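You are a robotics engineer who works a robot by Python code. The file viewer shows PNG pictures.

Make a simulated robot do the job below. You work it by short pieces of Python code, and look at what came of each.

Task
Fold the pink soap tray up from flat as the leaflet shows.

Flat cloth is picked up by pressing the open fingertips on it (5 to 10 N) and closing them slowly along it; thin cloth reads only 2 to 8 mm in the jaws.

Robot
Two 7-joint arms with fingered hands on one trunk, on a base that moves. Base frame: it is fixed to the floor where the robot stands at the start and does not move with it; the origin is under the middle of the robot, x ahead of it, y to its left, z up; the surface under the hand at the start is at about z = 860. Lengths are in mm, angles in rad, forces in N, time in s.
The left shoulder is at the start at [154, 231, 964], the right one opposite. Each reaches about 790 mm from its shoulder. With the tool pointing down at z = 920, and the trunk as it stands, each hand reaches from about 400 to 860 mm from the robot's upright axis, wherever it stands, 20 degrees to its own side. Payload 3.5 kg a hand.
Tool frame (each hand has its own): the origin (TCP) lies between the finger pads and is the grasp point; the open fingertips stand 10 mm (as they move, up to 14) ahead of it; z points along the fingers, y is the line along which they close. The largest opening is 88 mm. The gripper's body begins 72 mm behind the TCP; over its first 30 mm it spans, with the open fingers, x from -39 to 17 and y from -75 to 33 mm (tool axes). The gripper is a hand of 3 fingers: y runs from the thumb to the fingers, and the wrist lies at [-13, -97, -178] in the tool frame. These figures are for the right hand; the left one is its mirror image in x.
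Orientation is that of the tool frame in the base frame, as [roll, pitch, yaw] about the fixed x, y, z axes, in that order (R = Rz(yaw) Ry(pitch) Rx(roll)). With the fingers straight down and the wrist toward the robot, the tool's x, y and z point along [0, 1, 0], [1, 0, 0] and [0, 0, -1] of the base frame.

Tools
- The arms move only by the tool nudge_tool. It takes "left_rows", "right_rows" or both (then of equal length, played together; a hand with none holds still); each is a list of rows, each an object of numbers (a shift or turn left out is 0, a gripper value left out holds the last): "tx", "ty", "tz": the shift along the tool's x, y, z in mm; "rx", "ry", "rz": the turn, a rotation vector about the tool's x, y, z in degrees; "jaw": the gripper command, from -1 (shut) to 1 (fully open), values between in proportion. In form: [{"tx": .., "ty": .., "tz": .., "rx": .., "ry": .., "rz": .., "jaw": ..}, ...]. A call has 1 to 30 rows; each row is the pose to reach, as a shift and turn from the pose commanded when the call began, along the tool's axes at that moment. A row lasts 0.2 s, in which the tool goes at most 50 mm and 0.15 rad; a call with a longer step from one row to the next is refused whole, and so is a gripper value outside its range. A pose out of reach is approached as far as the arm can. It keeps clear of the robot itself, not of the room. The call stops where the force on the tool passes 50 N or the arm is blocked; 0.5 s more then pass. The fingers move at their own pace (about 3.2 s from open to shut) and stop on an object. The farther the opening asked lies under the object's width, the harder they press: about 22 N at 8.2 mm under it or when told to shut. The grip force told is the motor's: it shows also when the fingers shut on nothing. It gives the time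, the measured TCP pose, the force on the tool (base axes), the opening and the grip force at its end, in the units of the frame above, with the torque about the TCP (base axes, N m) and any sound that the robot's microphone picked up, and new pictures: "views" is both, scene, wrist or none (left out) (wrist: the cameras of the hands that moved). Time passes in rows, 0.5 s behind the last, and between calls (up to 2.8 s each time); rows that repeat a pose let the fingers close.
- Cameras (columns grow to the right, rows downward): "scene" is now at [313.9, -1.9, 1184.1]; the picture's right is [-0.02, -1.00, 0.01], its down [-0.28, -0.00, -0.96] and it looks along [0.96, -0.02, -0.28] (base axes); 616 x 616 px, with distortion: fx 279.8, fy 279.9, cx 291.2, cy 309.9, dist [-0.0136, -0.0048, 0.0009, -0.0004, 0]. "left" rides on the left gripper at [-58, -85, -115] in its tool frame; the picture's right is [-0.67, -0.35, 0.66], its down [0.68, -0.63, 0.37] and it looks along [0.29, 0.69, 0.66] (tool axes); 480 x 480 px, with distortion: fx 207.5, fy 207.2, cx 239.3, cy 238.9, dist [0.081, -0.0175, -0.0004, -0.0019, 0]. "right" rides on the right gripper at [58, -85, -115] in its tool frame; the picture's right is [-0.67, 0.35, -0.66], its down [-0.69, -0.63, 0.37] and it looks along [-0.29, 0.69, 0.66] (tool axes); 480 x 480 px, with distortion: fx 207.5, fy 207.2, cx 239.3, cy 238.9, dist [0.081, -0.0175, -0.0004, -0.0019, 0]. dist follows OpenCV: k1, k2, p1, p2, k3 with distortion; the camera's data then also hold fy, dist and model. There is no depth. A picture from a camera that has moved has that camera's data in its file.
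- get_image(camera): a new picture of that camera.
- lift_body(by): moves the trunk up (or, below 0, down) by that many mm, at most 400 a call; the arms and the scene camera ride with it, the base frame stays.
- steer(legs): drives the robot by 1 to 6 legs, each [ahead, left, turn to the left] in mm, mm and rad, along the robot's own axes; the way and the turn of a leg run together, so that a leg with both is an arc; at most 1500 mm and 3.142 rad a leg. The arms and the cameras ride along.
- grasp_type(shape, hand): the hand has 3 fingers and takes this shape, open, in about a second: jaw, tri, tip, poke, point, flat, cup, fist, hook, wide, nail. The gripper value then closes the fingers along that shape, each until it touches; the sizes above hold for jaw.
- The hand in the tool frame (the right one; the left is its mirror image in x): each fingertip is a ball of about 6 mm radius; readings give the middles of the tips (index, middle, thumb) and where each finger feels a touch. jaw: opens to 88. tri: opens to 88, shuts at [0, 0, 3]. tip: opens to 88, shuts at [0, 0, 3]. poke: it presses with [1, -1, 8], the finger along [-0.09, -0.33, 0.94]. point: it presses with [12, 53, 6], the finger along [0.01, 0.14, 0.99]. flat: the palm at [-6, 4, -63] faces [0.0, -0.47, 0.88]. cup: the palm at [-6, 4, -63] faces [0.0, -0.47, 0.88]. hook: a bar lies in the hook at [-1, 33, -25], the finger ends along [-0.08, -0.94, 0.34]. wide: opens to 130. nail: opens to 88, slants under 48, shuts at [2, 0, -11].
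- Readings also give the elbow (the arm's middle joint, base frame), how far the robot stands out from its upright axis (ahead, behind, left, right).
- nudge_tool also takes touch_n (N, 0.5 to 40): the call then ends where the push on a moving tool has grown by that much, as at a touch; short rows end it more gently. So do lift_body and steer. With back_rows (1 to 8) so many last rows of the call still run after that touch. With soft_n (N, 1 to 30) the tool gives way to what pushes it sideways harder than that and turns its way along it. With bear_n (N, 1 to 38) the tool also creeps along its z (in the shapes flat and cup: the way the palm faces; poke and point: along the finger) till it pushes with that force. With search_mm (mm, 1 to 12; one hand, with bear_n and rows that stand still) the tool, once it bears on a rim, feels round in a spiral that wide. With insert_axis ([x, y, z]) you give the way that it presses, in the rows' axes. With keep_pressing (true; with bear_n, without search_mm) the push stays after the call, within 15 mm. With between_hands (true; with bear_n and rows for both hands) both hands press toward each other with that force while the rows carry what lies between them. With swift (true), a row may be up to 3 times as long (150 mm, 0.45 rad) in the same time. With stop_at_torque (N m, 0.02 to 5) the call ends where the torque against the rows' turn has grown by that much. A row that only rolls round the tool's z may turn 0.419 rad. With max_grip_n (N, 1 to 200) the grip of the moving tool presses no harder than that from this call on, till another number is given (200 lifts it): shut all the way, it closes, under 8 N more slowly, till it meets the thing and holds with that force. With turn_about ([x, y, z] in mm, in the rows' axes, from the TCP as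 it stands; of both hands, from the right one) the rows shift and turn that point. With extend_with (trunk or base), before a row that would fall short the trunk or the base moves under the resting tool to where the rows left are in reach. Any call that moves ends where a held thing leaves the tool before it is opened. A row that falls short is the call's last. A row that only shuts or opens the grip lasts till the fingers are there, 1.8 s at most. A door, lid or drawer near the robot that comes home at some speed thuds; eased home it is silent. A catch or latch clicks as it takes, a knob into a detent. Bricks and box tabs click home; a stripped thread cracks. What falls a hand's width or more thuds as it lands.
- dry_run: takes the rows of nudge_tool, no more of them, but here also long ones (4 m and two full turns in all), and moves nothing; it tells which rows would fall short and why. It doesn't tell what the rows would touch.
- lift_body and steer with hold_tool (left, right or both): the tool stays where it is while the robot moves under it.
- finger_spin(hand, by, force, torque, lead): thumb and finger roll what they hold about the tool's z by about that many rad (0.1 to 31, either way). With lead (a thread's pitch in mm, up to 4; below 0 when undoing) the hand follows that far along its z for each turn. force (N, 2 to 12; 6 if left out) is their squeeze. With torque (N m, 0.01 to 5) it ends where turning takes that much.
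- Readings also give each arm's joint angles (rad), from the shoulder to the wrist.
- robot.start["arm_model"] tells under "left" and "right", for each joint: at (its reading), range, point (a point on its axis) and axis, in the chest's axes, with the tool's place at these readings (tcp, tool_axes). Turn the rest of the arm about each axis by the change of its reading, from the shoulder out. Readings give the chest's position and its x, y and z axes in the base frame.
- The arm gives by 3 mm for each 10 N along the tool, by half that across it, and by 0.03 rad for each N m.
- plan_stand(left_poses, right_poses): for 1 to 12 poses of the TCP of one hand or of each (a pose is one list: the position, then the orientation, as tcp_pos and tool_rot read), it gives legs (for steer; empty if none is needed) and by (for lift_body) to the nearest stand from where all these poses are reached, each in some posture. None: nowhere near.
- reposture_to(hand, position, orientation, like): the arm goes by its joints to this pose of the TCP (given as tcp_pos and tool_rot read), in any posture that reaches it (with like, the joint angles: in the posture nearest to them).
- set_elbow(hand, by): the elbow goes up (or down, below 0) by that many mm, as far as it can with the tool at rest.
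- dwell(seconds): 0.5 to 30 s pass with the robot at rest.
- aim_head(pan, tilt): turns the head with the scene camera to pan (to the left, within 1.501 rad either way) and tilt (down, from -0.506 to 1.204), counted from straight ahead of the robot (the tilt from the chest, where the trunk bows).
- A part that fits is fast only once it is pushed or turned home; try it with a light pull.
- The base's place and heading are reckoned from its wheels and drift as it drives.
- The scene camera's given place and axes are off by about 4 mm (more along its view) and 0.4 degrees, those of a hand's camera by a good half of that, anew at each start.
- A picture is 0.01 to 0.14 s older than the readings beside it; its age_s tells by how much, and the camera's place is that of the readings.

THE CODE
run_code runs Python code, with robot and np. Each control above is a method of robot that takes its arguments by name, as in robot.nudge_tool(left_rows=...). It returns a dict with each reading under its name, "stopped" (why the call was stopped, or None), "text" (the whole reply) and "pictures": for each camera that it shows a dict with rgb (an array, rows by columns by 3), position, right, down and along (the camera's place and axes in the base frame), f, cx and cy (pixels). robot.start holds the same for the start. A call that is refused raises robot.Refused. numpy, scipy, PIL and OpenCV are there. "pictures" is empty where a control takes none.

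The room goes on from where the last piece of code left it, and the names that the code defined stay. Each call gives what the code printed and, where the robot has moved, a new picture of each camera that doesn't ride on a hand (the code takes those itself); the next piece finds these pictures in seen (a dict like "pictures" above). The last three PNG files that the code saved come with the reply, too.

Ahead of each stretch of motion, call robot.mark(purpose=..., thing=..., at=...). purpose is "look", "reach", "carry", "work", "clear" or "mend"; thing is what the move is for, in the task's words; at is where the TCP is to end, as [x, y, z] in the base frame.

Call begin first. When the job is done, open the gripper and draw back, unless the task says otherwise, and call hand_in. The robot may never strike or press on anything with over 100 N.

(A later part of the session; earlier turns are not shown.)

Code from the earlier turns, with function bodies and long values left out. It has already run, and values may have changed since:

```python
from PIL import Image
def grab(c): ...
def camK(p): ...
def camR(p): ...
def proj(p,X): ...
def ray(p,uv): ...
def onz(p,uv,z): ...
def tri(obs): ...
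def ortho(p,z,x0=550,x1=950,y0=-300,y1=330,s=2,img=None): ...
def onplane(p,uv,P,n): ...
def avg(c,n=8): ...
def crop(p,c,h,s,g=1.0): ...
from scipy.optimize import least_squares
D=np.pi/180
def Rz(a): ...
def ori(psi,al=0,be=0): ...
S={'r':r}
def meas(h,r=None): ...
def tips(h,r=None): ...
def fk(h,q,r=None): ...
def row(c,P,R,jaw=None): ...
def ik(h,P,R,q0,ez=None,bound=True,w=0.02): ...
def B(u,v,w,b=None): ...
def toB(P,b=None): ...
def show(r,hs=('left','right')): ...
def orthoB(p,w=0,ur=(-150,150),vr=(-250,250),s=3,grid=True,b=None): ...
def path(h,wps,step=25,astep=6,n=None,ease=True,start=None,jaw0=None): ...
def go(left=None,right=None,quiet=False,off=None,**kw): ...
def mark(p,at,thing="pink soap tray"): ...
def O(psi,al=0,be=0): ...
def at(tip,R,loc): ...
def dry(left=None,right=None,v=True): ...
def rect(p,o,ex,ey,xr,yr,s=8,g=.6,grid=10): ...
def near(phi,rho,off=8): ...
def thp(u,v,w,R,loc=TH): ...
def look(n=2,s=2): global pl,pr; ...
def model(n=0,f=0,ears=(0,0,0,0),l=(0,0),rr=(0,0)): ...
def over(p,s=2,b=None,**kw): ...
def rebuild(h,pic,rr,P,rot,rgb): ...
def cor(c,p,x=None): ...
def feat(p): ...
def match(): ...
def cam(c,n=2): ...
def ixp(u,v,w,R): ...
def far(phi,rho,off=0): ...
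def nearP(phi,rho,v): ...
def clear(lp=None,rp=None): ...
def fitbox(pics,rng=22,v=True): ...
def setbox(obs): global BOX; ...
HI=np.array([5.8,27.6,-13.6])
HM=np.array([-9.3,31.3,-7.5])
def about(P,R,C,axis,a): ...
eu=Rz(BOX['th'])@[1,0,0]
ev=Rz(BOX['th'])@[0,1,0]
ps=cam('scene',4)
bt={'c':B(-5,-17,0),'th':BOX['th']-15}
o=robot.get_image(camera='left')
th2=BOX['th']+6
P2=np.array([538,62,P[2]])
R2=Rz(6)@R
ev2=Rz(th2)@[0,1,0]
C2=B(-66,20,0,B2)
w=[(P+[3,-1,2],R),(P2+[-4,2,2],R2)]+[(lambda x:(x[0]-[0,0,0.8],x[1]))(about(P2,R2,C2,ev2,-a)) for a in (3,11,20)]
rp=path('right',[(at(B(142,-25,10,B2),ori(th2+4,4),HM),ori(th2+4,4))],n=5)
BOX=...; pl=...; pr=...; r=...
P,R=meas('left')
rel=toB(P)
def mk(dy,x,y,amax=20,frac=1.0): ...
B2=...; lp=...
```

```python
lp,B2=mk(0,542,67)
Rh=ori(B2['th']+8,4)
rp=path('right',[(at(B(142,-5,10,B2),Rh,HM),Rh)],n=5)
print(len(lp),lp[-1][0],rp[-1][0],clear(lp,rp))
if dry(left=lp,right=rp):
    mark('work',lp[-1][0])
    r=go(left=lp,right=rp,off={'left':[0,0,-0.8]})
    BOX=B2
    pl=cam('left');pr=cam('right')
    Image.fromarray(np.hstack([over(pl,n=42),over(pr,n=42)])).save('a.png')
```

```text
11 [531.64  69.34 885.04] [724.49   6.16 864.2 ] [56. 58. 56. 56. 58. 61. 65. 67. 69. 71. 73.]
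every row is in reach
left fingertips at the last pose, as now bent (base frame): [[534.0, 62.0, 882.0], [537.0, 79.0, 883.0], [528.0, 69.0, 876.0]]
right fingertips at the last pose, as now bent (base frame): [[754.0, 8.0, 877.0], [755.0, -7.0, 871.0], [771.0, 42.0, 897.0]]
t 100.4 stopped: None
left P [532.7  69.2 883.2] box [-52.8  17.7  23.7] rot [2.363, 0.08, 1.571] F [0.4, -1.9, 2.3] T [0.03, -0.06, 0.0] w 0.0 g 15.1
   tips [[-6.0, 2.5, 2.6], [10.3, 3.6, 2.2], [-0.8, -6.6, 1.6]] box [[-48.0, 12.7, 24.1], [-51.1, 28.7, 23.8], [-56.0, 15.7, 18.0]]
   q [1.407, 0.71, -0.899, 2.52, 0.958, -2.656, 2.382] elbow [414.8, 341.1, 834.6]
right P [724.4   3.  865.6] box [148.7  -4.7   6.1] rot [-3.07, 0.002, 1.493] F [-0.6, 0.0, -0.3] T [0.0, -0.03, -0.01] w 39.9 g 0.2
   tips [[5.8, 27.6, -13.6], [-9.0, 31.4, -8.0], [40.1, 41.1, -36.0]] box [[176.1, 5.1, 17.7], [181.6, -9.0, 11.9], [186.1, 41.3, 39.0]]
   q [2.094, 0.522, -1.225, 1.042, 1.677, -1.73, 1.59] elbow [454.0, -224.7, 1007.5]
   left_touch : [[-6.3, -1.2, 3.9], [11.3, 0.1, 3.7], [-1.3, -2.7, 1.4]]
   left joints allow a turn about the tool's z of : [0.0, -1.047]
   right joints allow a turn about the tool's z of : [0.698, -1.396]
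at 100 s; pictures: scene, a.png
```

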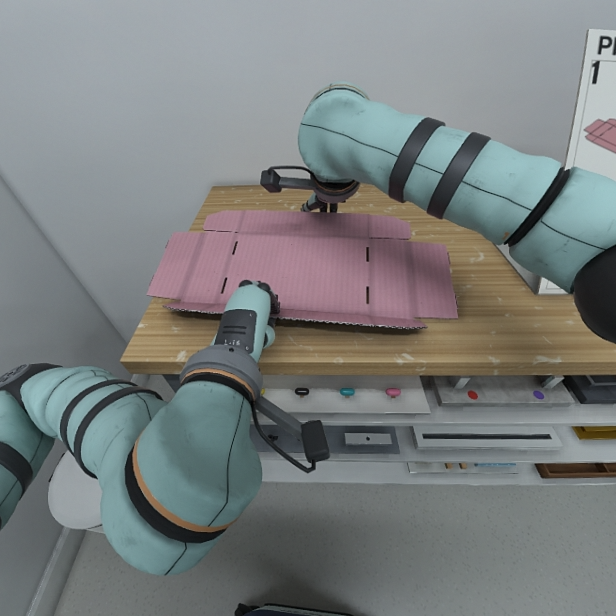

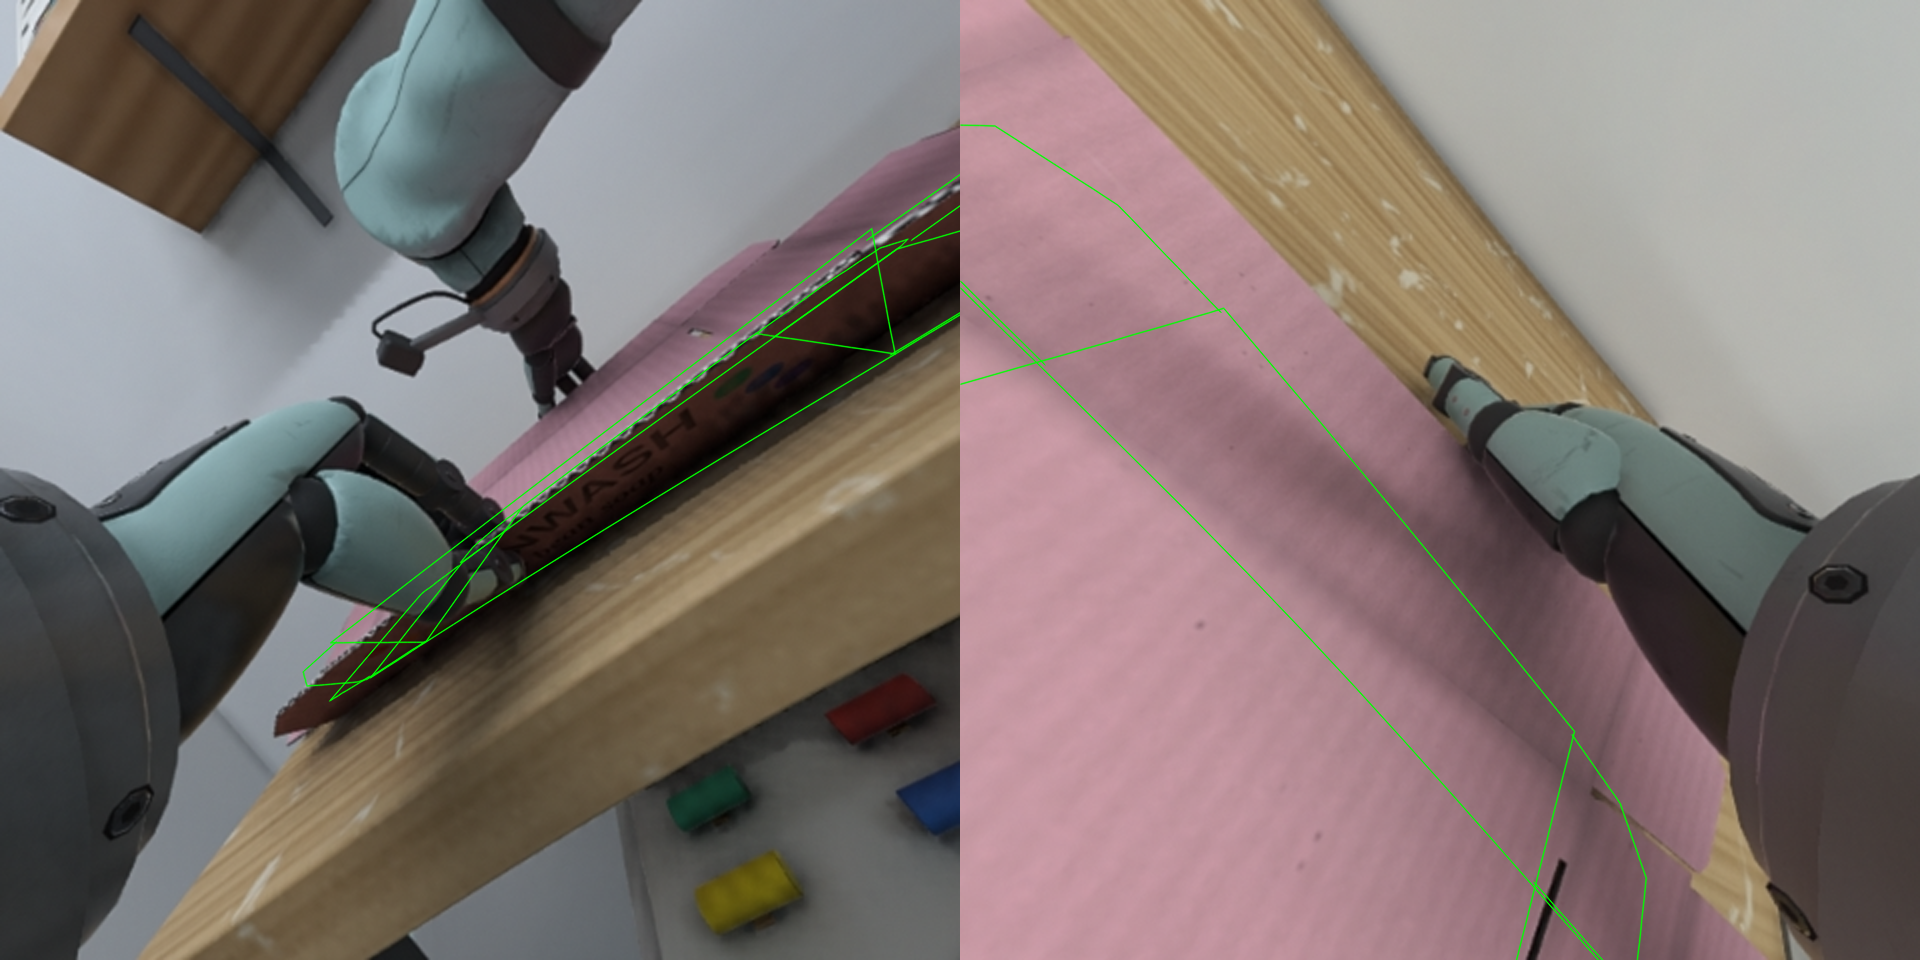

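```python
ps=cam('scene',4)
pts=[(ps,(235.3,248),(35,101.4)),(ps,(224.5,285.5),(-35,101.4)),(ps,(367.7,253.5),(35,-101.4)),(ps,(368,294.5),(-35,-101.4)),(pr,((1594-960)/2,792/2),(66.5,-104.5)),(pr,((1562-960)/2,860/2),(48.5,-101.4)),(pr,((1071-960)/2,38/2),(118,104)),(pl,(700/2,333/2),(35,-101.4))]
def pose(x,uv):
    u,v=uv; a=x[3]*D; d=min(u,66)+66; e=max(u-66,0); b=a+x[4]*D
    return np.array([x[0],x[1],860.5])+Rz(x[2])@[-66+d*np.cos(a)+e*np.cos(b),v,d*np.sin(a)+e*np.sin(b)]
s=least_squares(lambda x:np.concatenate([proj(p,pose(x,m))[0]-uv for p,uv,m in pts]),[615,40,-3,10,0]); print(s.x,s.fun.round(1))
BOX={'c':np.array([s.x[0],s.x[1],859.5]),'th':s.x[2]}
print('edge',toB(pose(s.x,(118,-40))),'tips',toB(tips('right')))
```

```text
[625.58  42.75  -2.54  14.97   0.92] [-0.  -0.6  0.2 -0.8  0.3  0.1  0.3 -0.6 -0.7  0.2  0.6  0.1 -0.1  0.   0.   0.5]
edge [111.53 -40.    49.34] tips [[129.17 -30.47  17.68]
 [132.06 -45.38  11.85]
 [145.38   3.35  38.99]]
at 100 s; pictures: none, as the robot has not moved
```

```python
def axes():
    global eu,ev; eu=Rz(BOX['th'])@[1,0,0]; ev=Rz(BOX['th'])@[0,1,0]
axes()
P,R=meas('left'); print(toB(P)); C=B(-66,20,0)
lp=path('left',[about(P,R,C,ev,a) for a in (4,8)],n=6)
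Rh=O(2,4)
rp=path('right',[thp(110,-24,16,Rh,HI)],n=5)
if dry(left=lp,right=rp):
    mark('reach',rp[-1][0])
    r=go(left=lp,right=rp)
    pl=cam('left');pr=cam('right')
    Image.fromarray(np.hstack([over(pl,n=50),over(pr,n=50)])).save('a.png')
```

```text
[-93.96  22.31  23.7 ]
every row is in reach
left fingertips at the last pose, as now bent (base frame): [[539.0, 63.0, 886.0], [539.0, 79.0, 887.0], [531.0, 68.0, 882.0]]
right fingertips at the last pose, as now bent (base frame): [[735.0, 15.0, 875.0], [737.0, 0.0, 869.0], [750.0, 50.0, 895.0]]
t 101.9 stopped: None
left P [537.   67.6 887.2] box [-89.6  20.9  27.7] rot [2.503, 0.069, 1.576] F [-0.2, 1.3, 3.2] T [0.02, -0.02, 0.02] w 0.0 g 14.1
   tips [[-6.0, 2.5, 2.6], [10.3, 3.6, 2.2], [-0.8, -6.6, 1.6]] box [[-85.7, 15.1, 27.5], [-85.9, 31.4, 27.4], [-93.9, 19.5, 22.5]]
   q [1.374, 0.611, -0.71, 2.471, 1.213, -2.784, 2.347] elbow [414.7, 314.9, 816.7]
right P [706.1   9.8 865. ] box [ 81.9 -29.3   5.5] rot [-3.071, 0.003, 1.551] F [1.0, 0.3, 0.6] T [-0.01, 0.01, 0.0] w 39.9 g 0.1
   tips [[5.8, 27.6, -13.6], [-9.0, 31.4, -8.0], [40.1, 41.1, -36.0]] box [[110.2, -22.8, 17.1], [114.0, -37.5, 11.3], [124.4, 11.9, 38.4]]
   q [2.084, 0.557, -1.22, 1.155, 1.686, -1.74, 1.613] elbow [453.2, -233.7, 1006.6]
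   left_touch : [[-5.5, -1.0, 4.8], [9.1, 0.1, 3.1], [-0.8, -3.1, 0.1]]
   left joints allow a turn about the tool's z of : [5.934, 0.0]
   right joints allow a turn about the tool's z of : [0.873, -1.396]
at 102 s; pictures: scene, a.png
```

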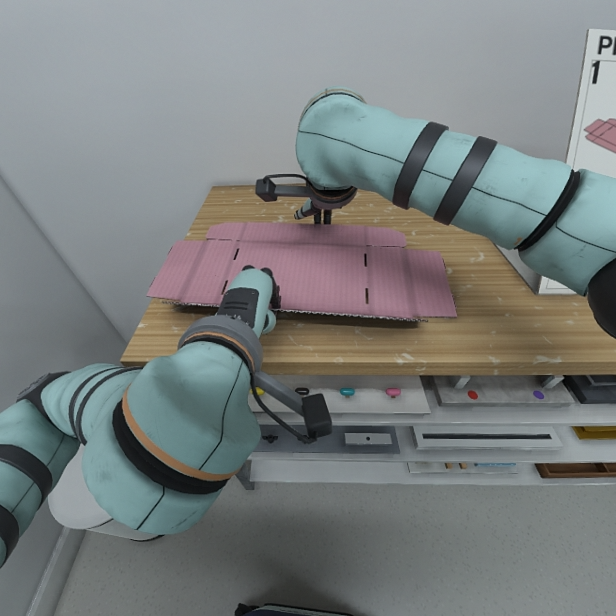

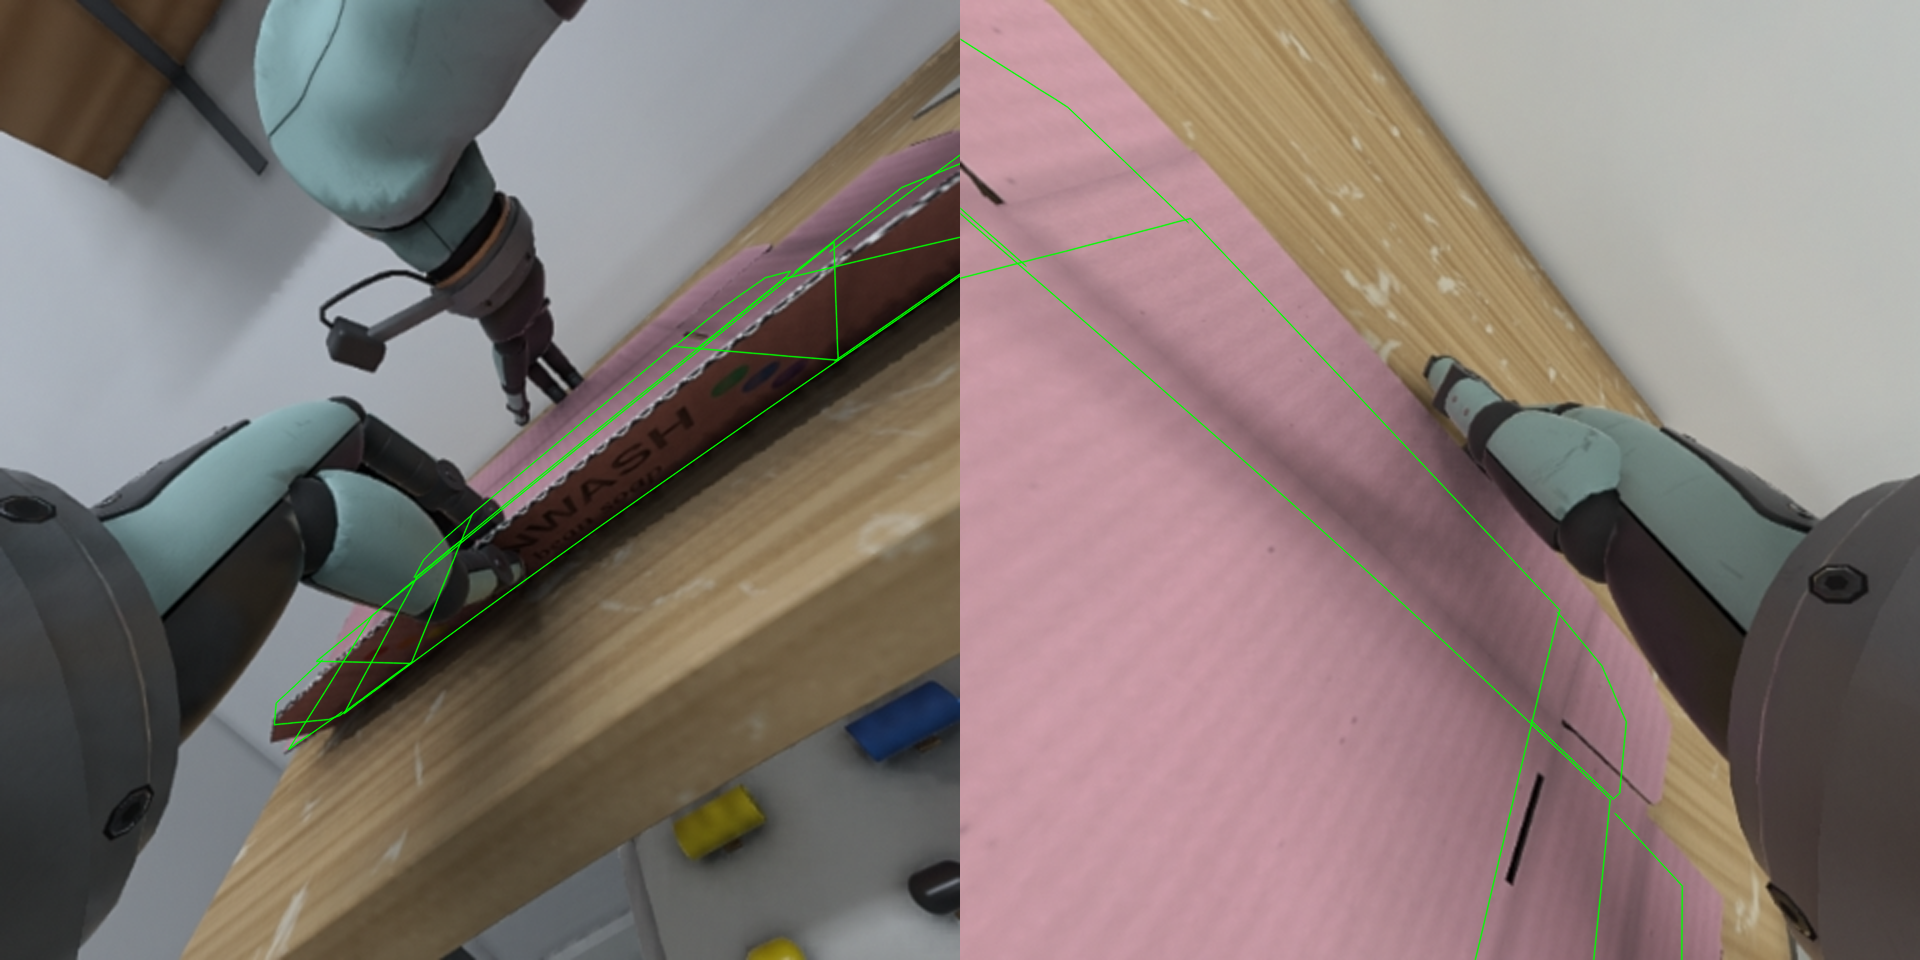

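```python
P,R=meas('left')
for ez in (817,860,900,950,1000,1050): print(ez,ik('left',P,R,r['left_joint angles'],ez=ez,bound=False)[0])
sh=np.array([-28,14,0])
w=[(about(P,R,C,ev,a)[0]+sh*f+[0,0,0.7],about(P,R,C,ev,a)[1]) for a,f in ((8,0.1),(18,.55),(27,1))]
lp=path('left',w,n=8)
dry(left=lp)
for ez in (817,900,1000,1050): print(ez,ik('left',lp[-1][0],lp[-1][1],r['left_joint angles'],ez=ez,bound=False)[0])
```

```text
817 [ 1.36  0.62 -0.71  2.46  1.14 -2.7   2.28]
860 [ 1.48  0.74 -0.83  2.46  1.25 -2.67  2.45]
900 [ 1.6   0.84 -0.96  2.47  1.3  -2.61  2.56]
950 [ 1.77  0.92 -1.13  2.47  1.32 -2.5   2.66]
1000 [ 1.97  0.98 -1.33  2.48  1.31 -2.37  2.74]
1050 [ 2.18  1.01 -1.55  2.48  1.3  -2.23  2.81]
every row is in reach
left fingertips at the last pose, as now bent (base frame): [[525.0, 76.0, 893.0], [526.0, 92.0, 894.0], [516.0, 81.0, 893.0]]
817 [ 1.56  0.75 -0.56  2.28  2.34 -3.14  2.88]
900 [ 1.62  0.78 -0.62  2.28  2.39 -3.14  2.94]
1000 [ 1.91  1.03 -0.99  2.29  3.38 -4.03  3.95]
1050 [ 2.13  1.11 -1.24  2.3   1.78 -1.99  2.36]
at 102 s; pictures: scene
```

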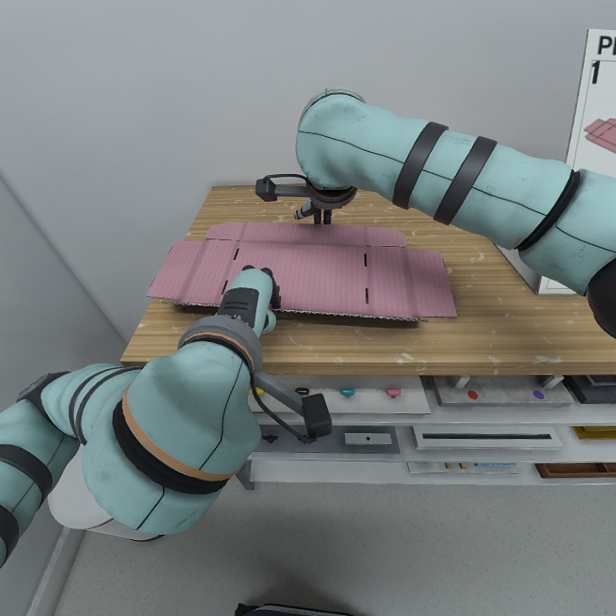

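```python
mark('carry',lp[-1][0])
r=robot.set_elbow(hand='left',by=170); S['r']=r; show(r,['left'])
P,R=meas('left'); PR,RR=meas('right')
sh=np.array([-30,16,0])
fr=np.array([.03,.12,.27,.45,.63,.8,.93,1])
lp=[(about(P,R,C,ev,24*min(1,f*1.15))[0]+sh*f+[0,0,0.7],about(P,R,C,ev,24*min(1,f*1.15))[1]) for f in fr]
rp=[(PR+(sh+[-1,0,0])*f,RR) for f in fr]
if r['left_elbow'][2]>940 and dry(left=lp,right=rp):
    r=go(left=lp,right=rp)
    BOX={'c':BOX['c']+sh,'th':BOX['th']}
pl=cam('left');pr=cam('right')
Image.fromarray(np.hstack([over(pl,n=70),over(pr,n=70)])).save('a.png')
```

```text
t 103.2 stopped: None
left P [536.5  67.6 887.5] box [-90.1  20.9  28. ] rot [2.5, 0.068, 1.577] F [1.1, -0.4, 1.8] T [0.01, -0.03, 0.0] w 0.0 g 15.1
   tips [[-6.0, 2.5, 2.6], [10.3, 3.6, 2.2], [-0.8, -6.6, 1.6]] box [[-86.2, 15.0, 27.8], [-86.4, 31.4, 27.7], [-94.4, 19.5, 22.8]]
   q [1.943, 0.967, -1.29, 2.494, 1.37, -2.45, 2.777] elbow [427.0, 360.1, 993.5]
   left_touch : [[-6.3, -0.8, 4.1], [9.9, 0.3, 3.0], [-1.2, -3.0, 1.3]]
every row is in reach
left fingertips at the last pose, as now bent (base frame): [[521.0, 78.0, 893.0], [523.0, 95.0, 894.0], [512.0, 83.0, 892.0]]
right fingertips at the last pose, as now bent (base frame): [[704.0, 31.0, 875.0], [706.0, 16.0, 869.0], [719.0, 66.0, 895.0]]
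t 105.3 stopped: None
left P [518.4  83.8 896.6] box [-108.9   36.3   37.1] rot [2.926, 0.044, 1.603] F [-0.3, 0.7, 1.6] T [0.01, -0.08, -0.02] w 0.0 g 14.7
   tips [[-2.7, 1.6, 3.8], [8.7, 4.5, 2.9], [0.4, -6.3, 1.9]] box [[-106.3, 33.6, 33.9], [-104.5, 45.2, 34.8], [-114.6, 36.1, 33.9]]
   q [2.025, 1.08, -1.105, 2.365, 1.813, -2.175, 2.48] elbow [406.5, 384.5, 1025.5]
right P [674.6  26.  863.3] box [ 49.7 -14.6   3.8] rot [-3.069, 0.003, 1.551] F [0.8, 0.5, 0.4] T [-0.01, 0.05, 0.03] w 39.9 g 0.0
   tips [[5.8, 27.6, -13.6], [-9.0, 31.4, -8.0], [40.1, 41.1, -36.0]] box [[78.1, -8.0, 15.3], [81.8, -22.8, 9.5], [92.3, 26.7, 36.6]]
   q [2.1, 0.578, -1.241, 1.299, 1.726, -1.798, 1.761] elbow [452.8, -239.6, 1009.6]
   left_touch : [[-3.0, -0.9, 3.4], [8.6, 0.3, 2.6], [-0.6, -3.3, 0.1]]
   left joints allow a turn about the tool's z of : [2.618, -0.349]
   right joints allow a turn about the tool's z of : [0.873, -1.745]
at 105 s; pictures: scene, a.png
```

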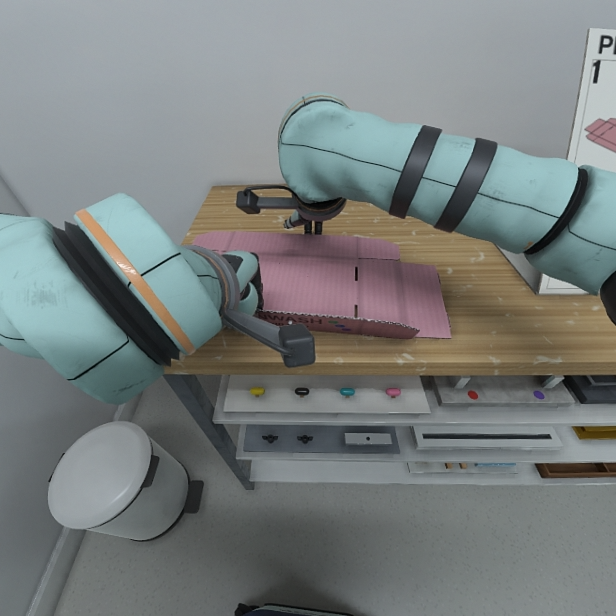

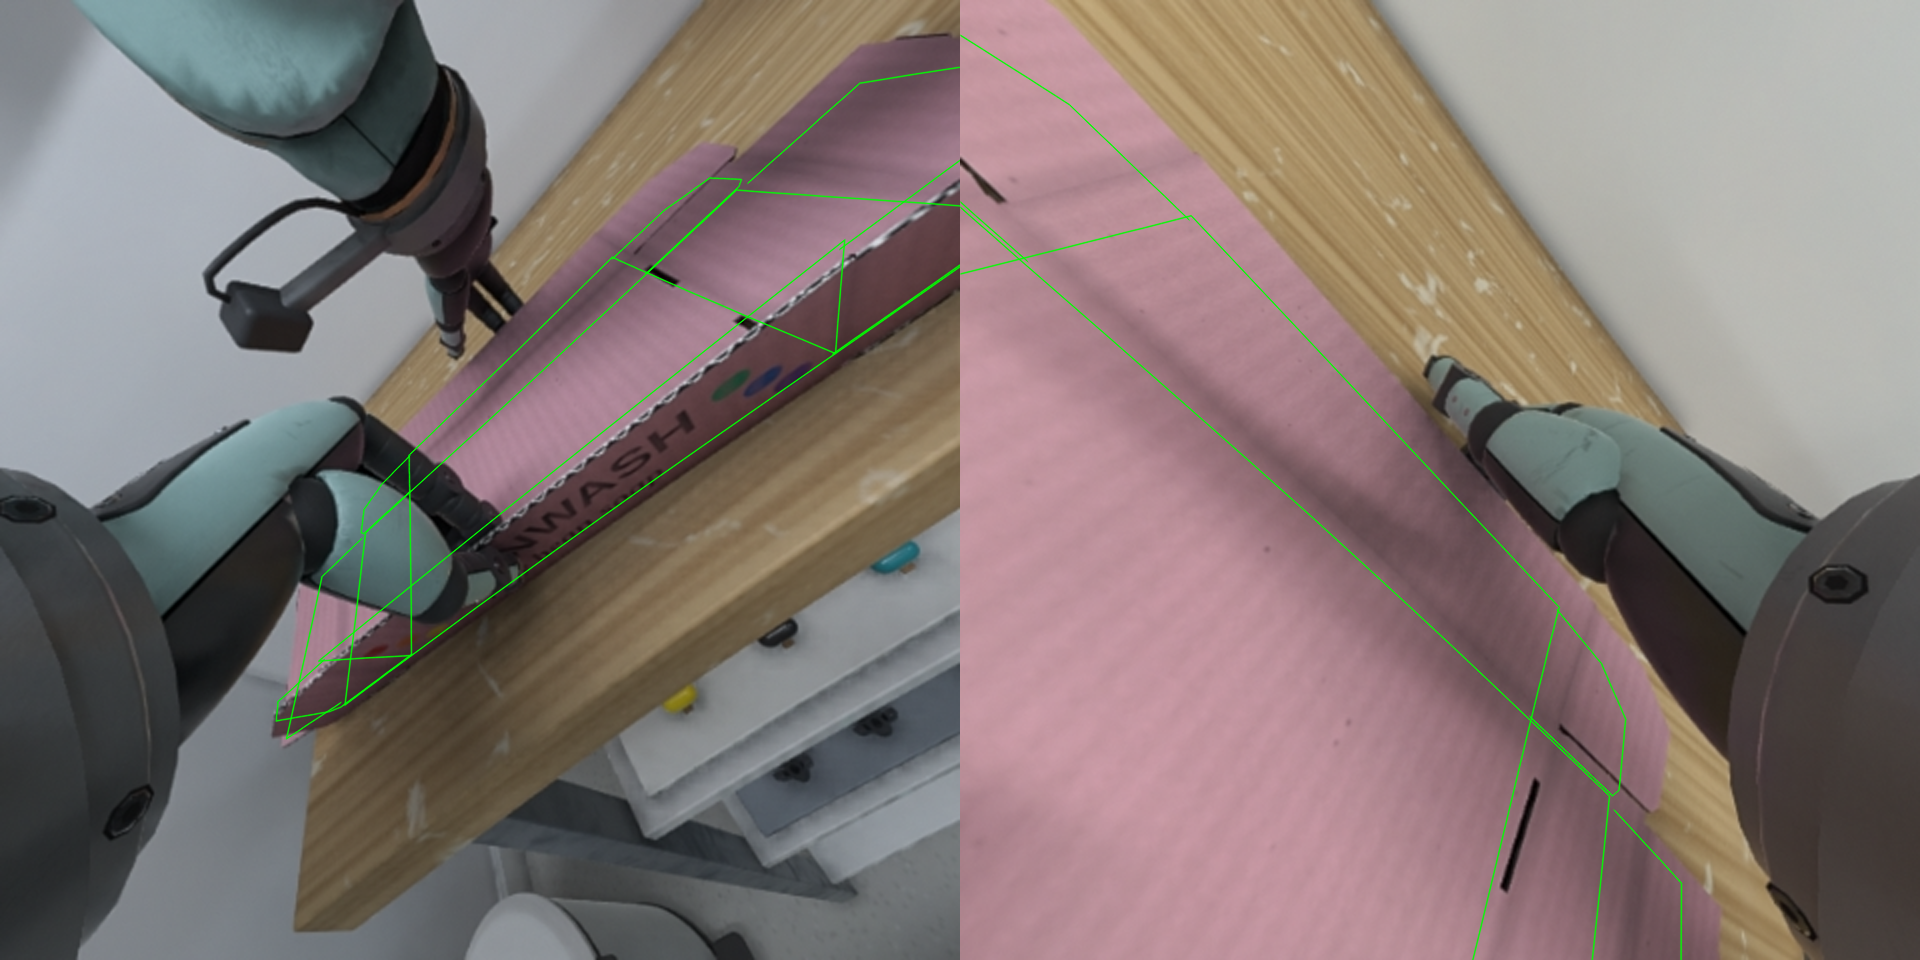

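```python
P,R=meas('left')
RL=O(-88,-1)
lp=[(P,R,-0.86),(P,R,-0.72)]+path('left',[(P-30*R[:,2],R,-0.45),(B(-72,70,84),O(-35,-4),0.2),(B(-32,108,62),O(-78,-1),0.8),(B(-9,102,32),RL,1.0)],step=18,jaw0=-0.72)
print(len(lp),clear(lp))
if dry(left=lp) and clear(lp).min()>10:
    mark('reach',B(-9,102,10))
    r=go(left=lp,max_grip_n=200)
pl=cam('left');pr=cam('right')
Image.fromarray(np.hstack([over(pl,n=70),over(pr,n=70)])).save('a.png')
```

```text
25 [24. 24. 21. 17. 13. 11.  8.  6.  3.  1.  0.  0.  0.  1.  2.  3.  5.  7. 10. 12. 14. 12. 11. 11. 13.]
every row is in reach
left fingertips at the last pose, as now bent (base frame): [[585.0, 160.0, 888.0], [600.0, 158.0, 888.0], [591.0, 169.0, 889.0]]
at 105 s; pictures: scene, a.png
```

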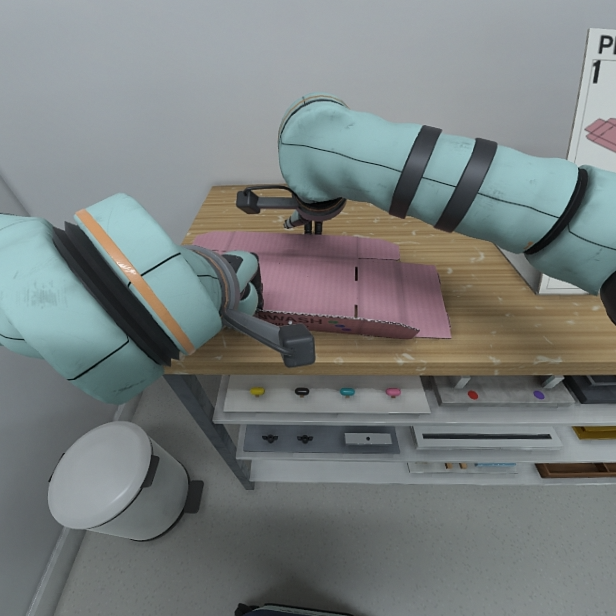

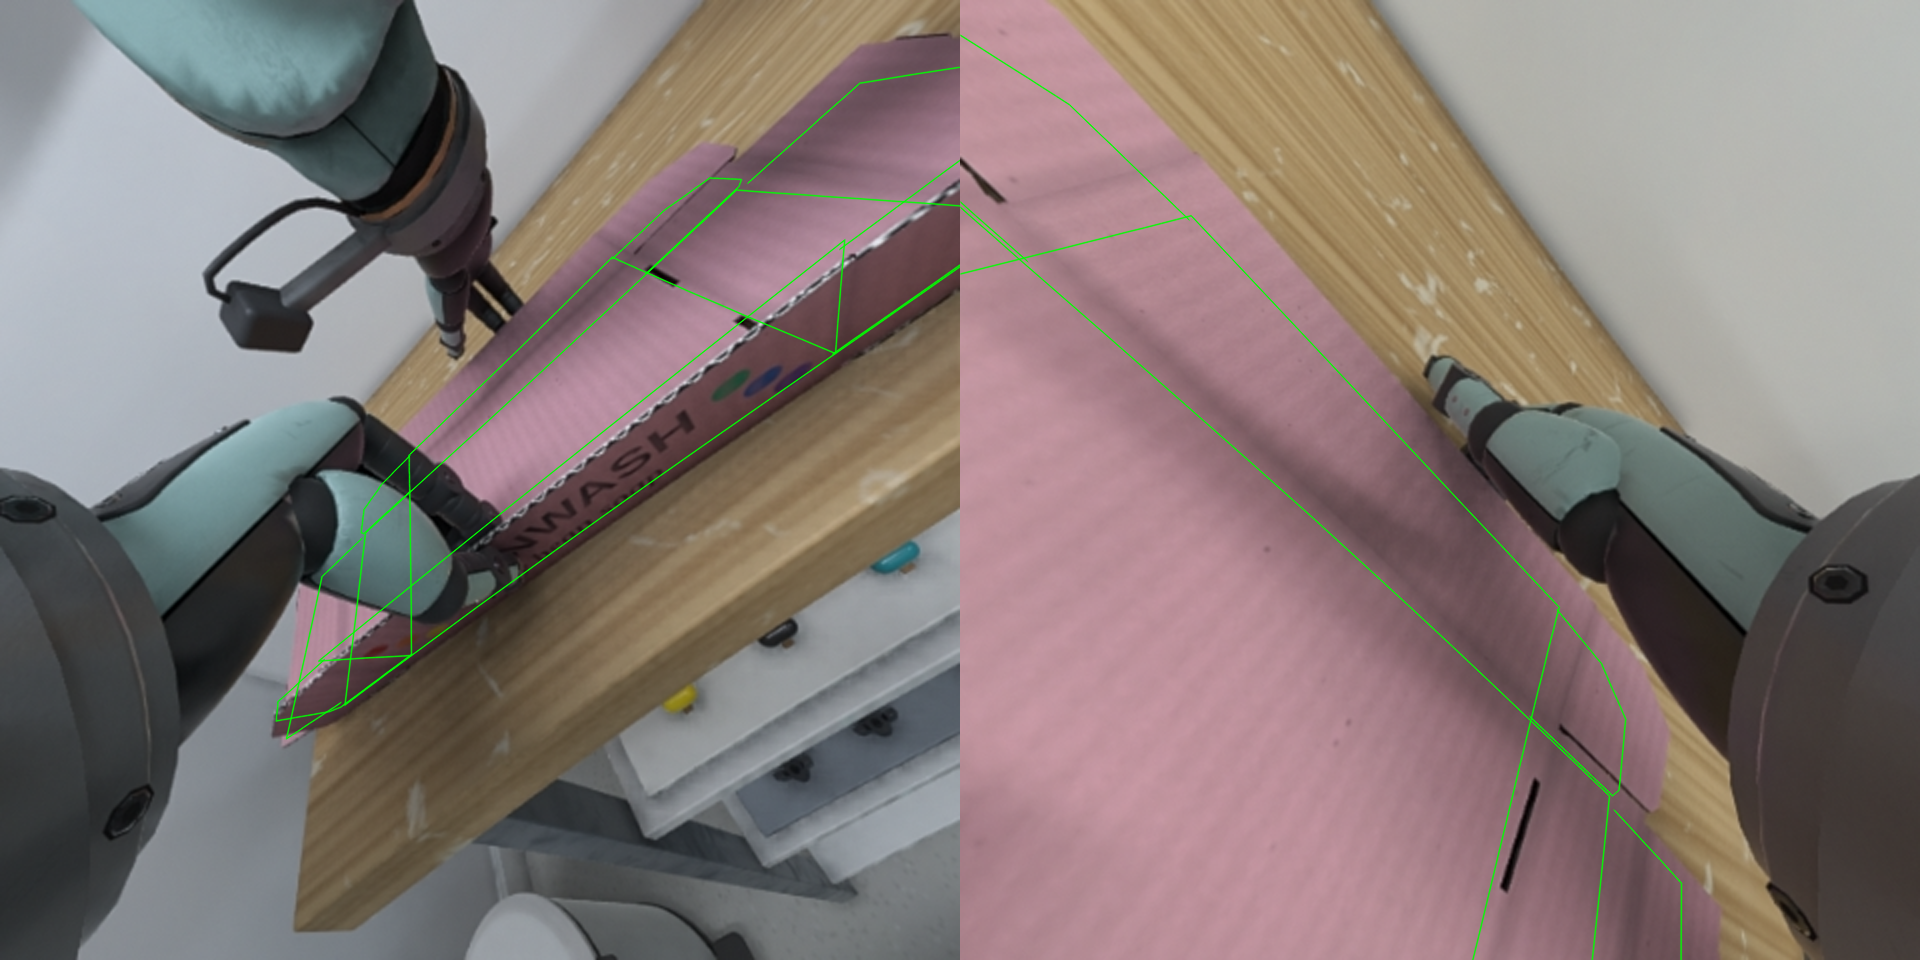

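```python
P,R=meas('left')
lp=[(P,R,-0.86),(P,R,-0.72)]+path('left',[(P-26*R[:,2]-2*eu,R,-0.5),(B(-98,45,74),O(-10,-8),-0.2),(B(-90,98,80),O(-45,-4),0.4),(B(-45,122,68),O(-78,-1),0.9),(B(-9,105,27),RL,1.0)],step=20,jaw0=-0.72)
print(len(lp),clear(lp))
if dry(left=lp) and clear(lp).min()>10:
    mark('reach',B(-9,102,10))
    r=go(left=lp,max_grip_n=200)
pl=cam('left');pr=cam('right')
Image.fromarray(np.hstack([over(pl,n=70),over(pr,n=70)])).save('a.png')
```

```text
25 [24. 24. 21. 17. 15. 16. 19. 20. 21. 23. 25. 27. 29. 30. 31. 32. 31. 30. 29. 27. 26. 24. 20. 18. 18.]
every row is in reach
left fingertips at the last pose, as now bent (base frame): [[585.0, 163.0, 883.0], [600.0, 161.0, 883.0], [591.0, 172.0, 884.0]]
t 112.6 stopped: None
left P [592.8 165.  886.6] box [ -7.5 106.   27.1] rot [3.129, 0.0, -0.007] F [0.7, -0.1, -0.8] T [0.0, -0.02, 0.01] w 86.0 g 0.0
   tips [[-5.5, 49.2, 1.6], [8.9, 50.3, 4.0], [-0.3, -49.4, 0.5]] box [[-11.1, 56.6, 26.1], [3.3, 56.0, 23.7], [-9.6, 155.4, 26.0]]
   q [1.525, 0.997, -0.454, 1.539, 2.505, -2.04, 0.005] elbow [399.0, 406.3, 915.8]
   left joints allow a turn about the tool's z of : [0.349, -2.269]
at 113 s; pictures: scene, a.png
```

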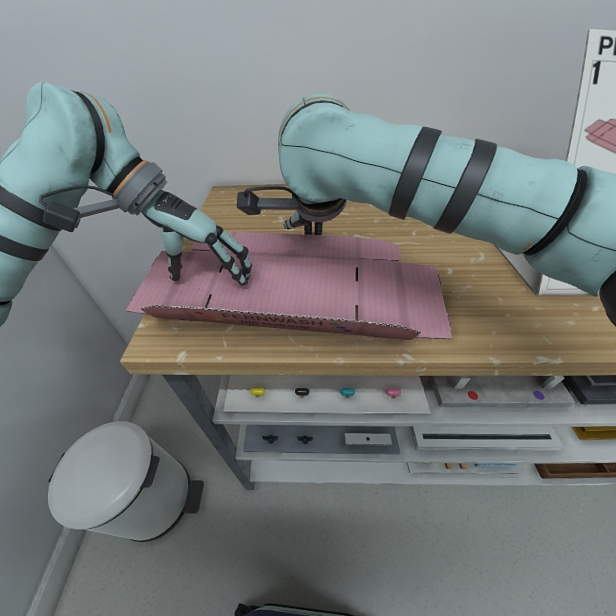

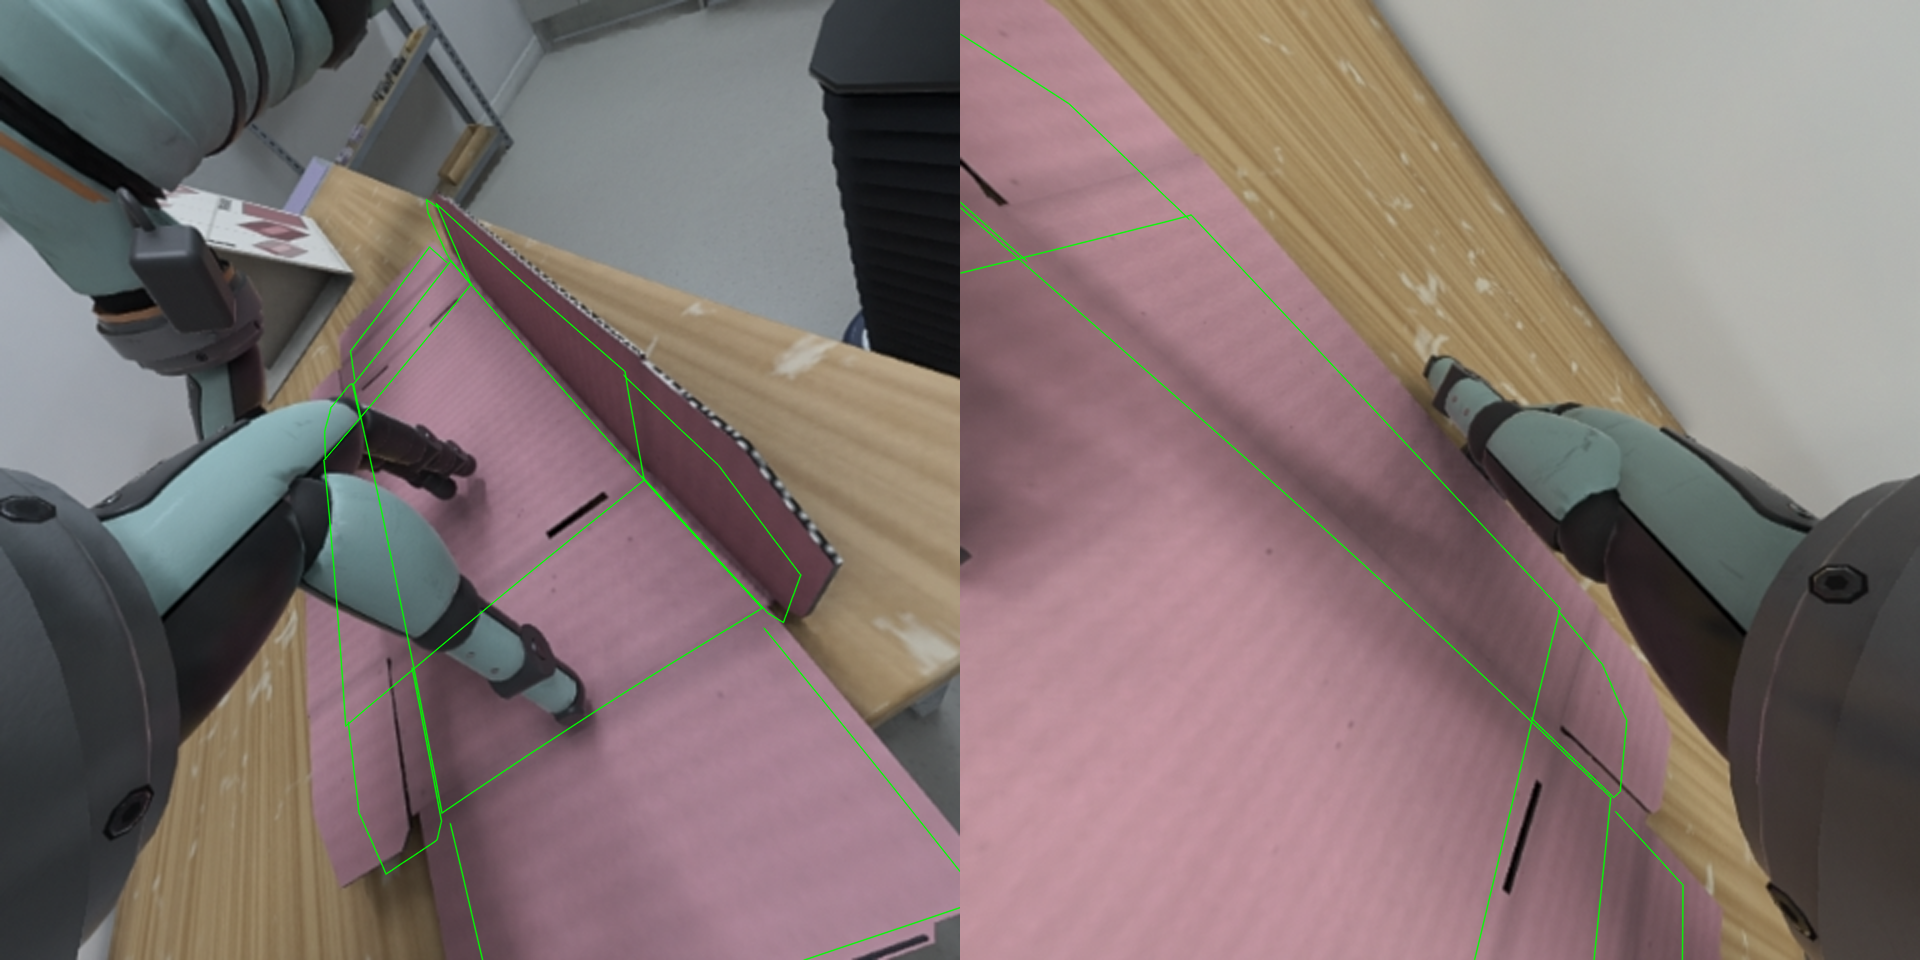

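```python
lp=path('left',[(B(-8,100,11.5),RL)],n=5)
PR,RR=meas('right')
rp=[(PR,RR)]*2+[(PR-k*eu,RR) for k in (1,2.5,3.5)]
mark('work',lp[-1][0])
r=go(left=lp,right=rp,quiet=True)
P,R=meas('left'); r=go(left=[(P,R)]*4,bear_n=18,keep_pressing=True); show(r,['right'])
pl=cam('left');pr=cam('right');ps=cam('scene')
obs=fitbox([pl,pr,ps],rng=10); setbox(obs); axes()
Image.fromarray(np.hstack([over(pl,n=72,f=28),over(pr,n=72,f=28)])).save('a.png')
```

```text
t 115.3 stopped: None
left P [590.9 159.7 868.6] box [ -9.1 100.6   9.1] rot [3.108, -0.007, -0.004] F [2.0, 3.4, 16.4] T [-0.29, -0.14, 0.03] w 83.0 g 0.0
   tips [[-5.5, 49.2, 1.6], [9.5, 50.0, 2.9], [0.0, -50.9, 1.3]] box [[-12.7, 51.2, 9.1], [2.4, 51.0, 7.9], [-11.2, 151.4, 6.1]]
   q [1.468, 0.974, -0.431, 1.567, 2.449, -1.991, -0.028] elbow [396.6, 406.3, 902.6]
   left_mean force : [0.7, 2.48, 11.77]
   left_still pressing with : 18
   left_touch : [None, [6.7, 52.8, 8.9], [-0.2, -52.1, 5.1]]
   right_mean force : [0.47, -0.9, -3.35]
   right_touch : [[5.8, 24.6, -16.9], None, None]
   left joints allow a turn about the tool's z of : [0.524, -2.443]
t 115.3 stopped: None
right P [670.9  23.  861.7] box [ 76.8 -32.4   2.2] rot [-3.073, 0.004, 1.559] F [-0.6, -0.7, -3.3] T [-0.04, 0.1, 0.01] w 39.9 g 0.1
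   tips [[6.5, 26.8, -14.0], [-9.0, 31.4, -8.0], [40.1, 41.1, -36.0]] box [[104.3, -24.9, 14.3], [109.0, -40.3, 8.1], [119.0, 9.2, 35.1]]
   q [2.093, 0.586, -1.243, 1.319, 1.721, -1.794, 1.765] elbow [450.9, -242.2, 1013.2]
   left_mean force : [0.7, 2.48, 11.77]
   left_still pressing with : 18
   left_touch : [None, [6.7, 52.8, 8.9], [-0.2, -52.1, 5.1]]
   right_mean force : [0.47, -0.9, -3.35]
   right_touch : [[5.8, 24.6, -16.9], None, None]
   left joints allow a turn about the tool's z of : [0.524, -2.443]
[[ -35.   101.4  -39.4  100.9    1. ]
 [  35.  -101.4   29.3 -102.2    0.9]
 [  35.  -101.4   28.6 -101.9    0.9]]
[-5.22 -0.54 -0.44] [-0.1  0.2 -0.3  0.   0.4 -0.3] {'c': array([590.34,  58.44, 859.5 ]), 'th': np.float64(-2.9746042983078596)}
at 115 s; pictures: scene, a.png
```

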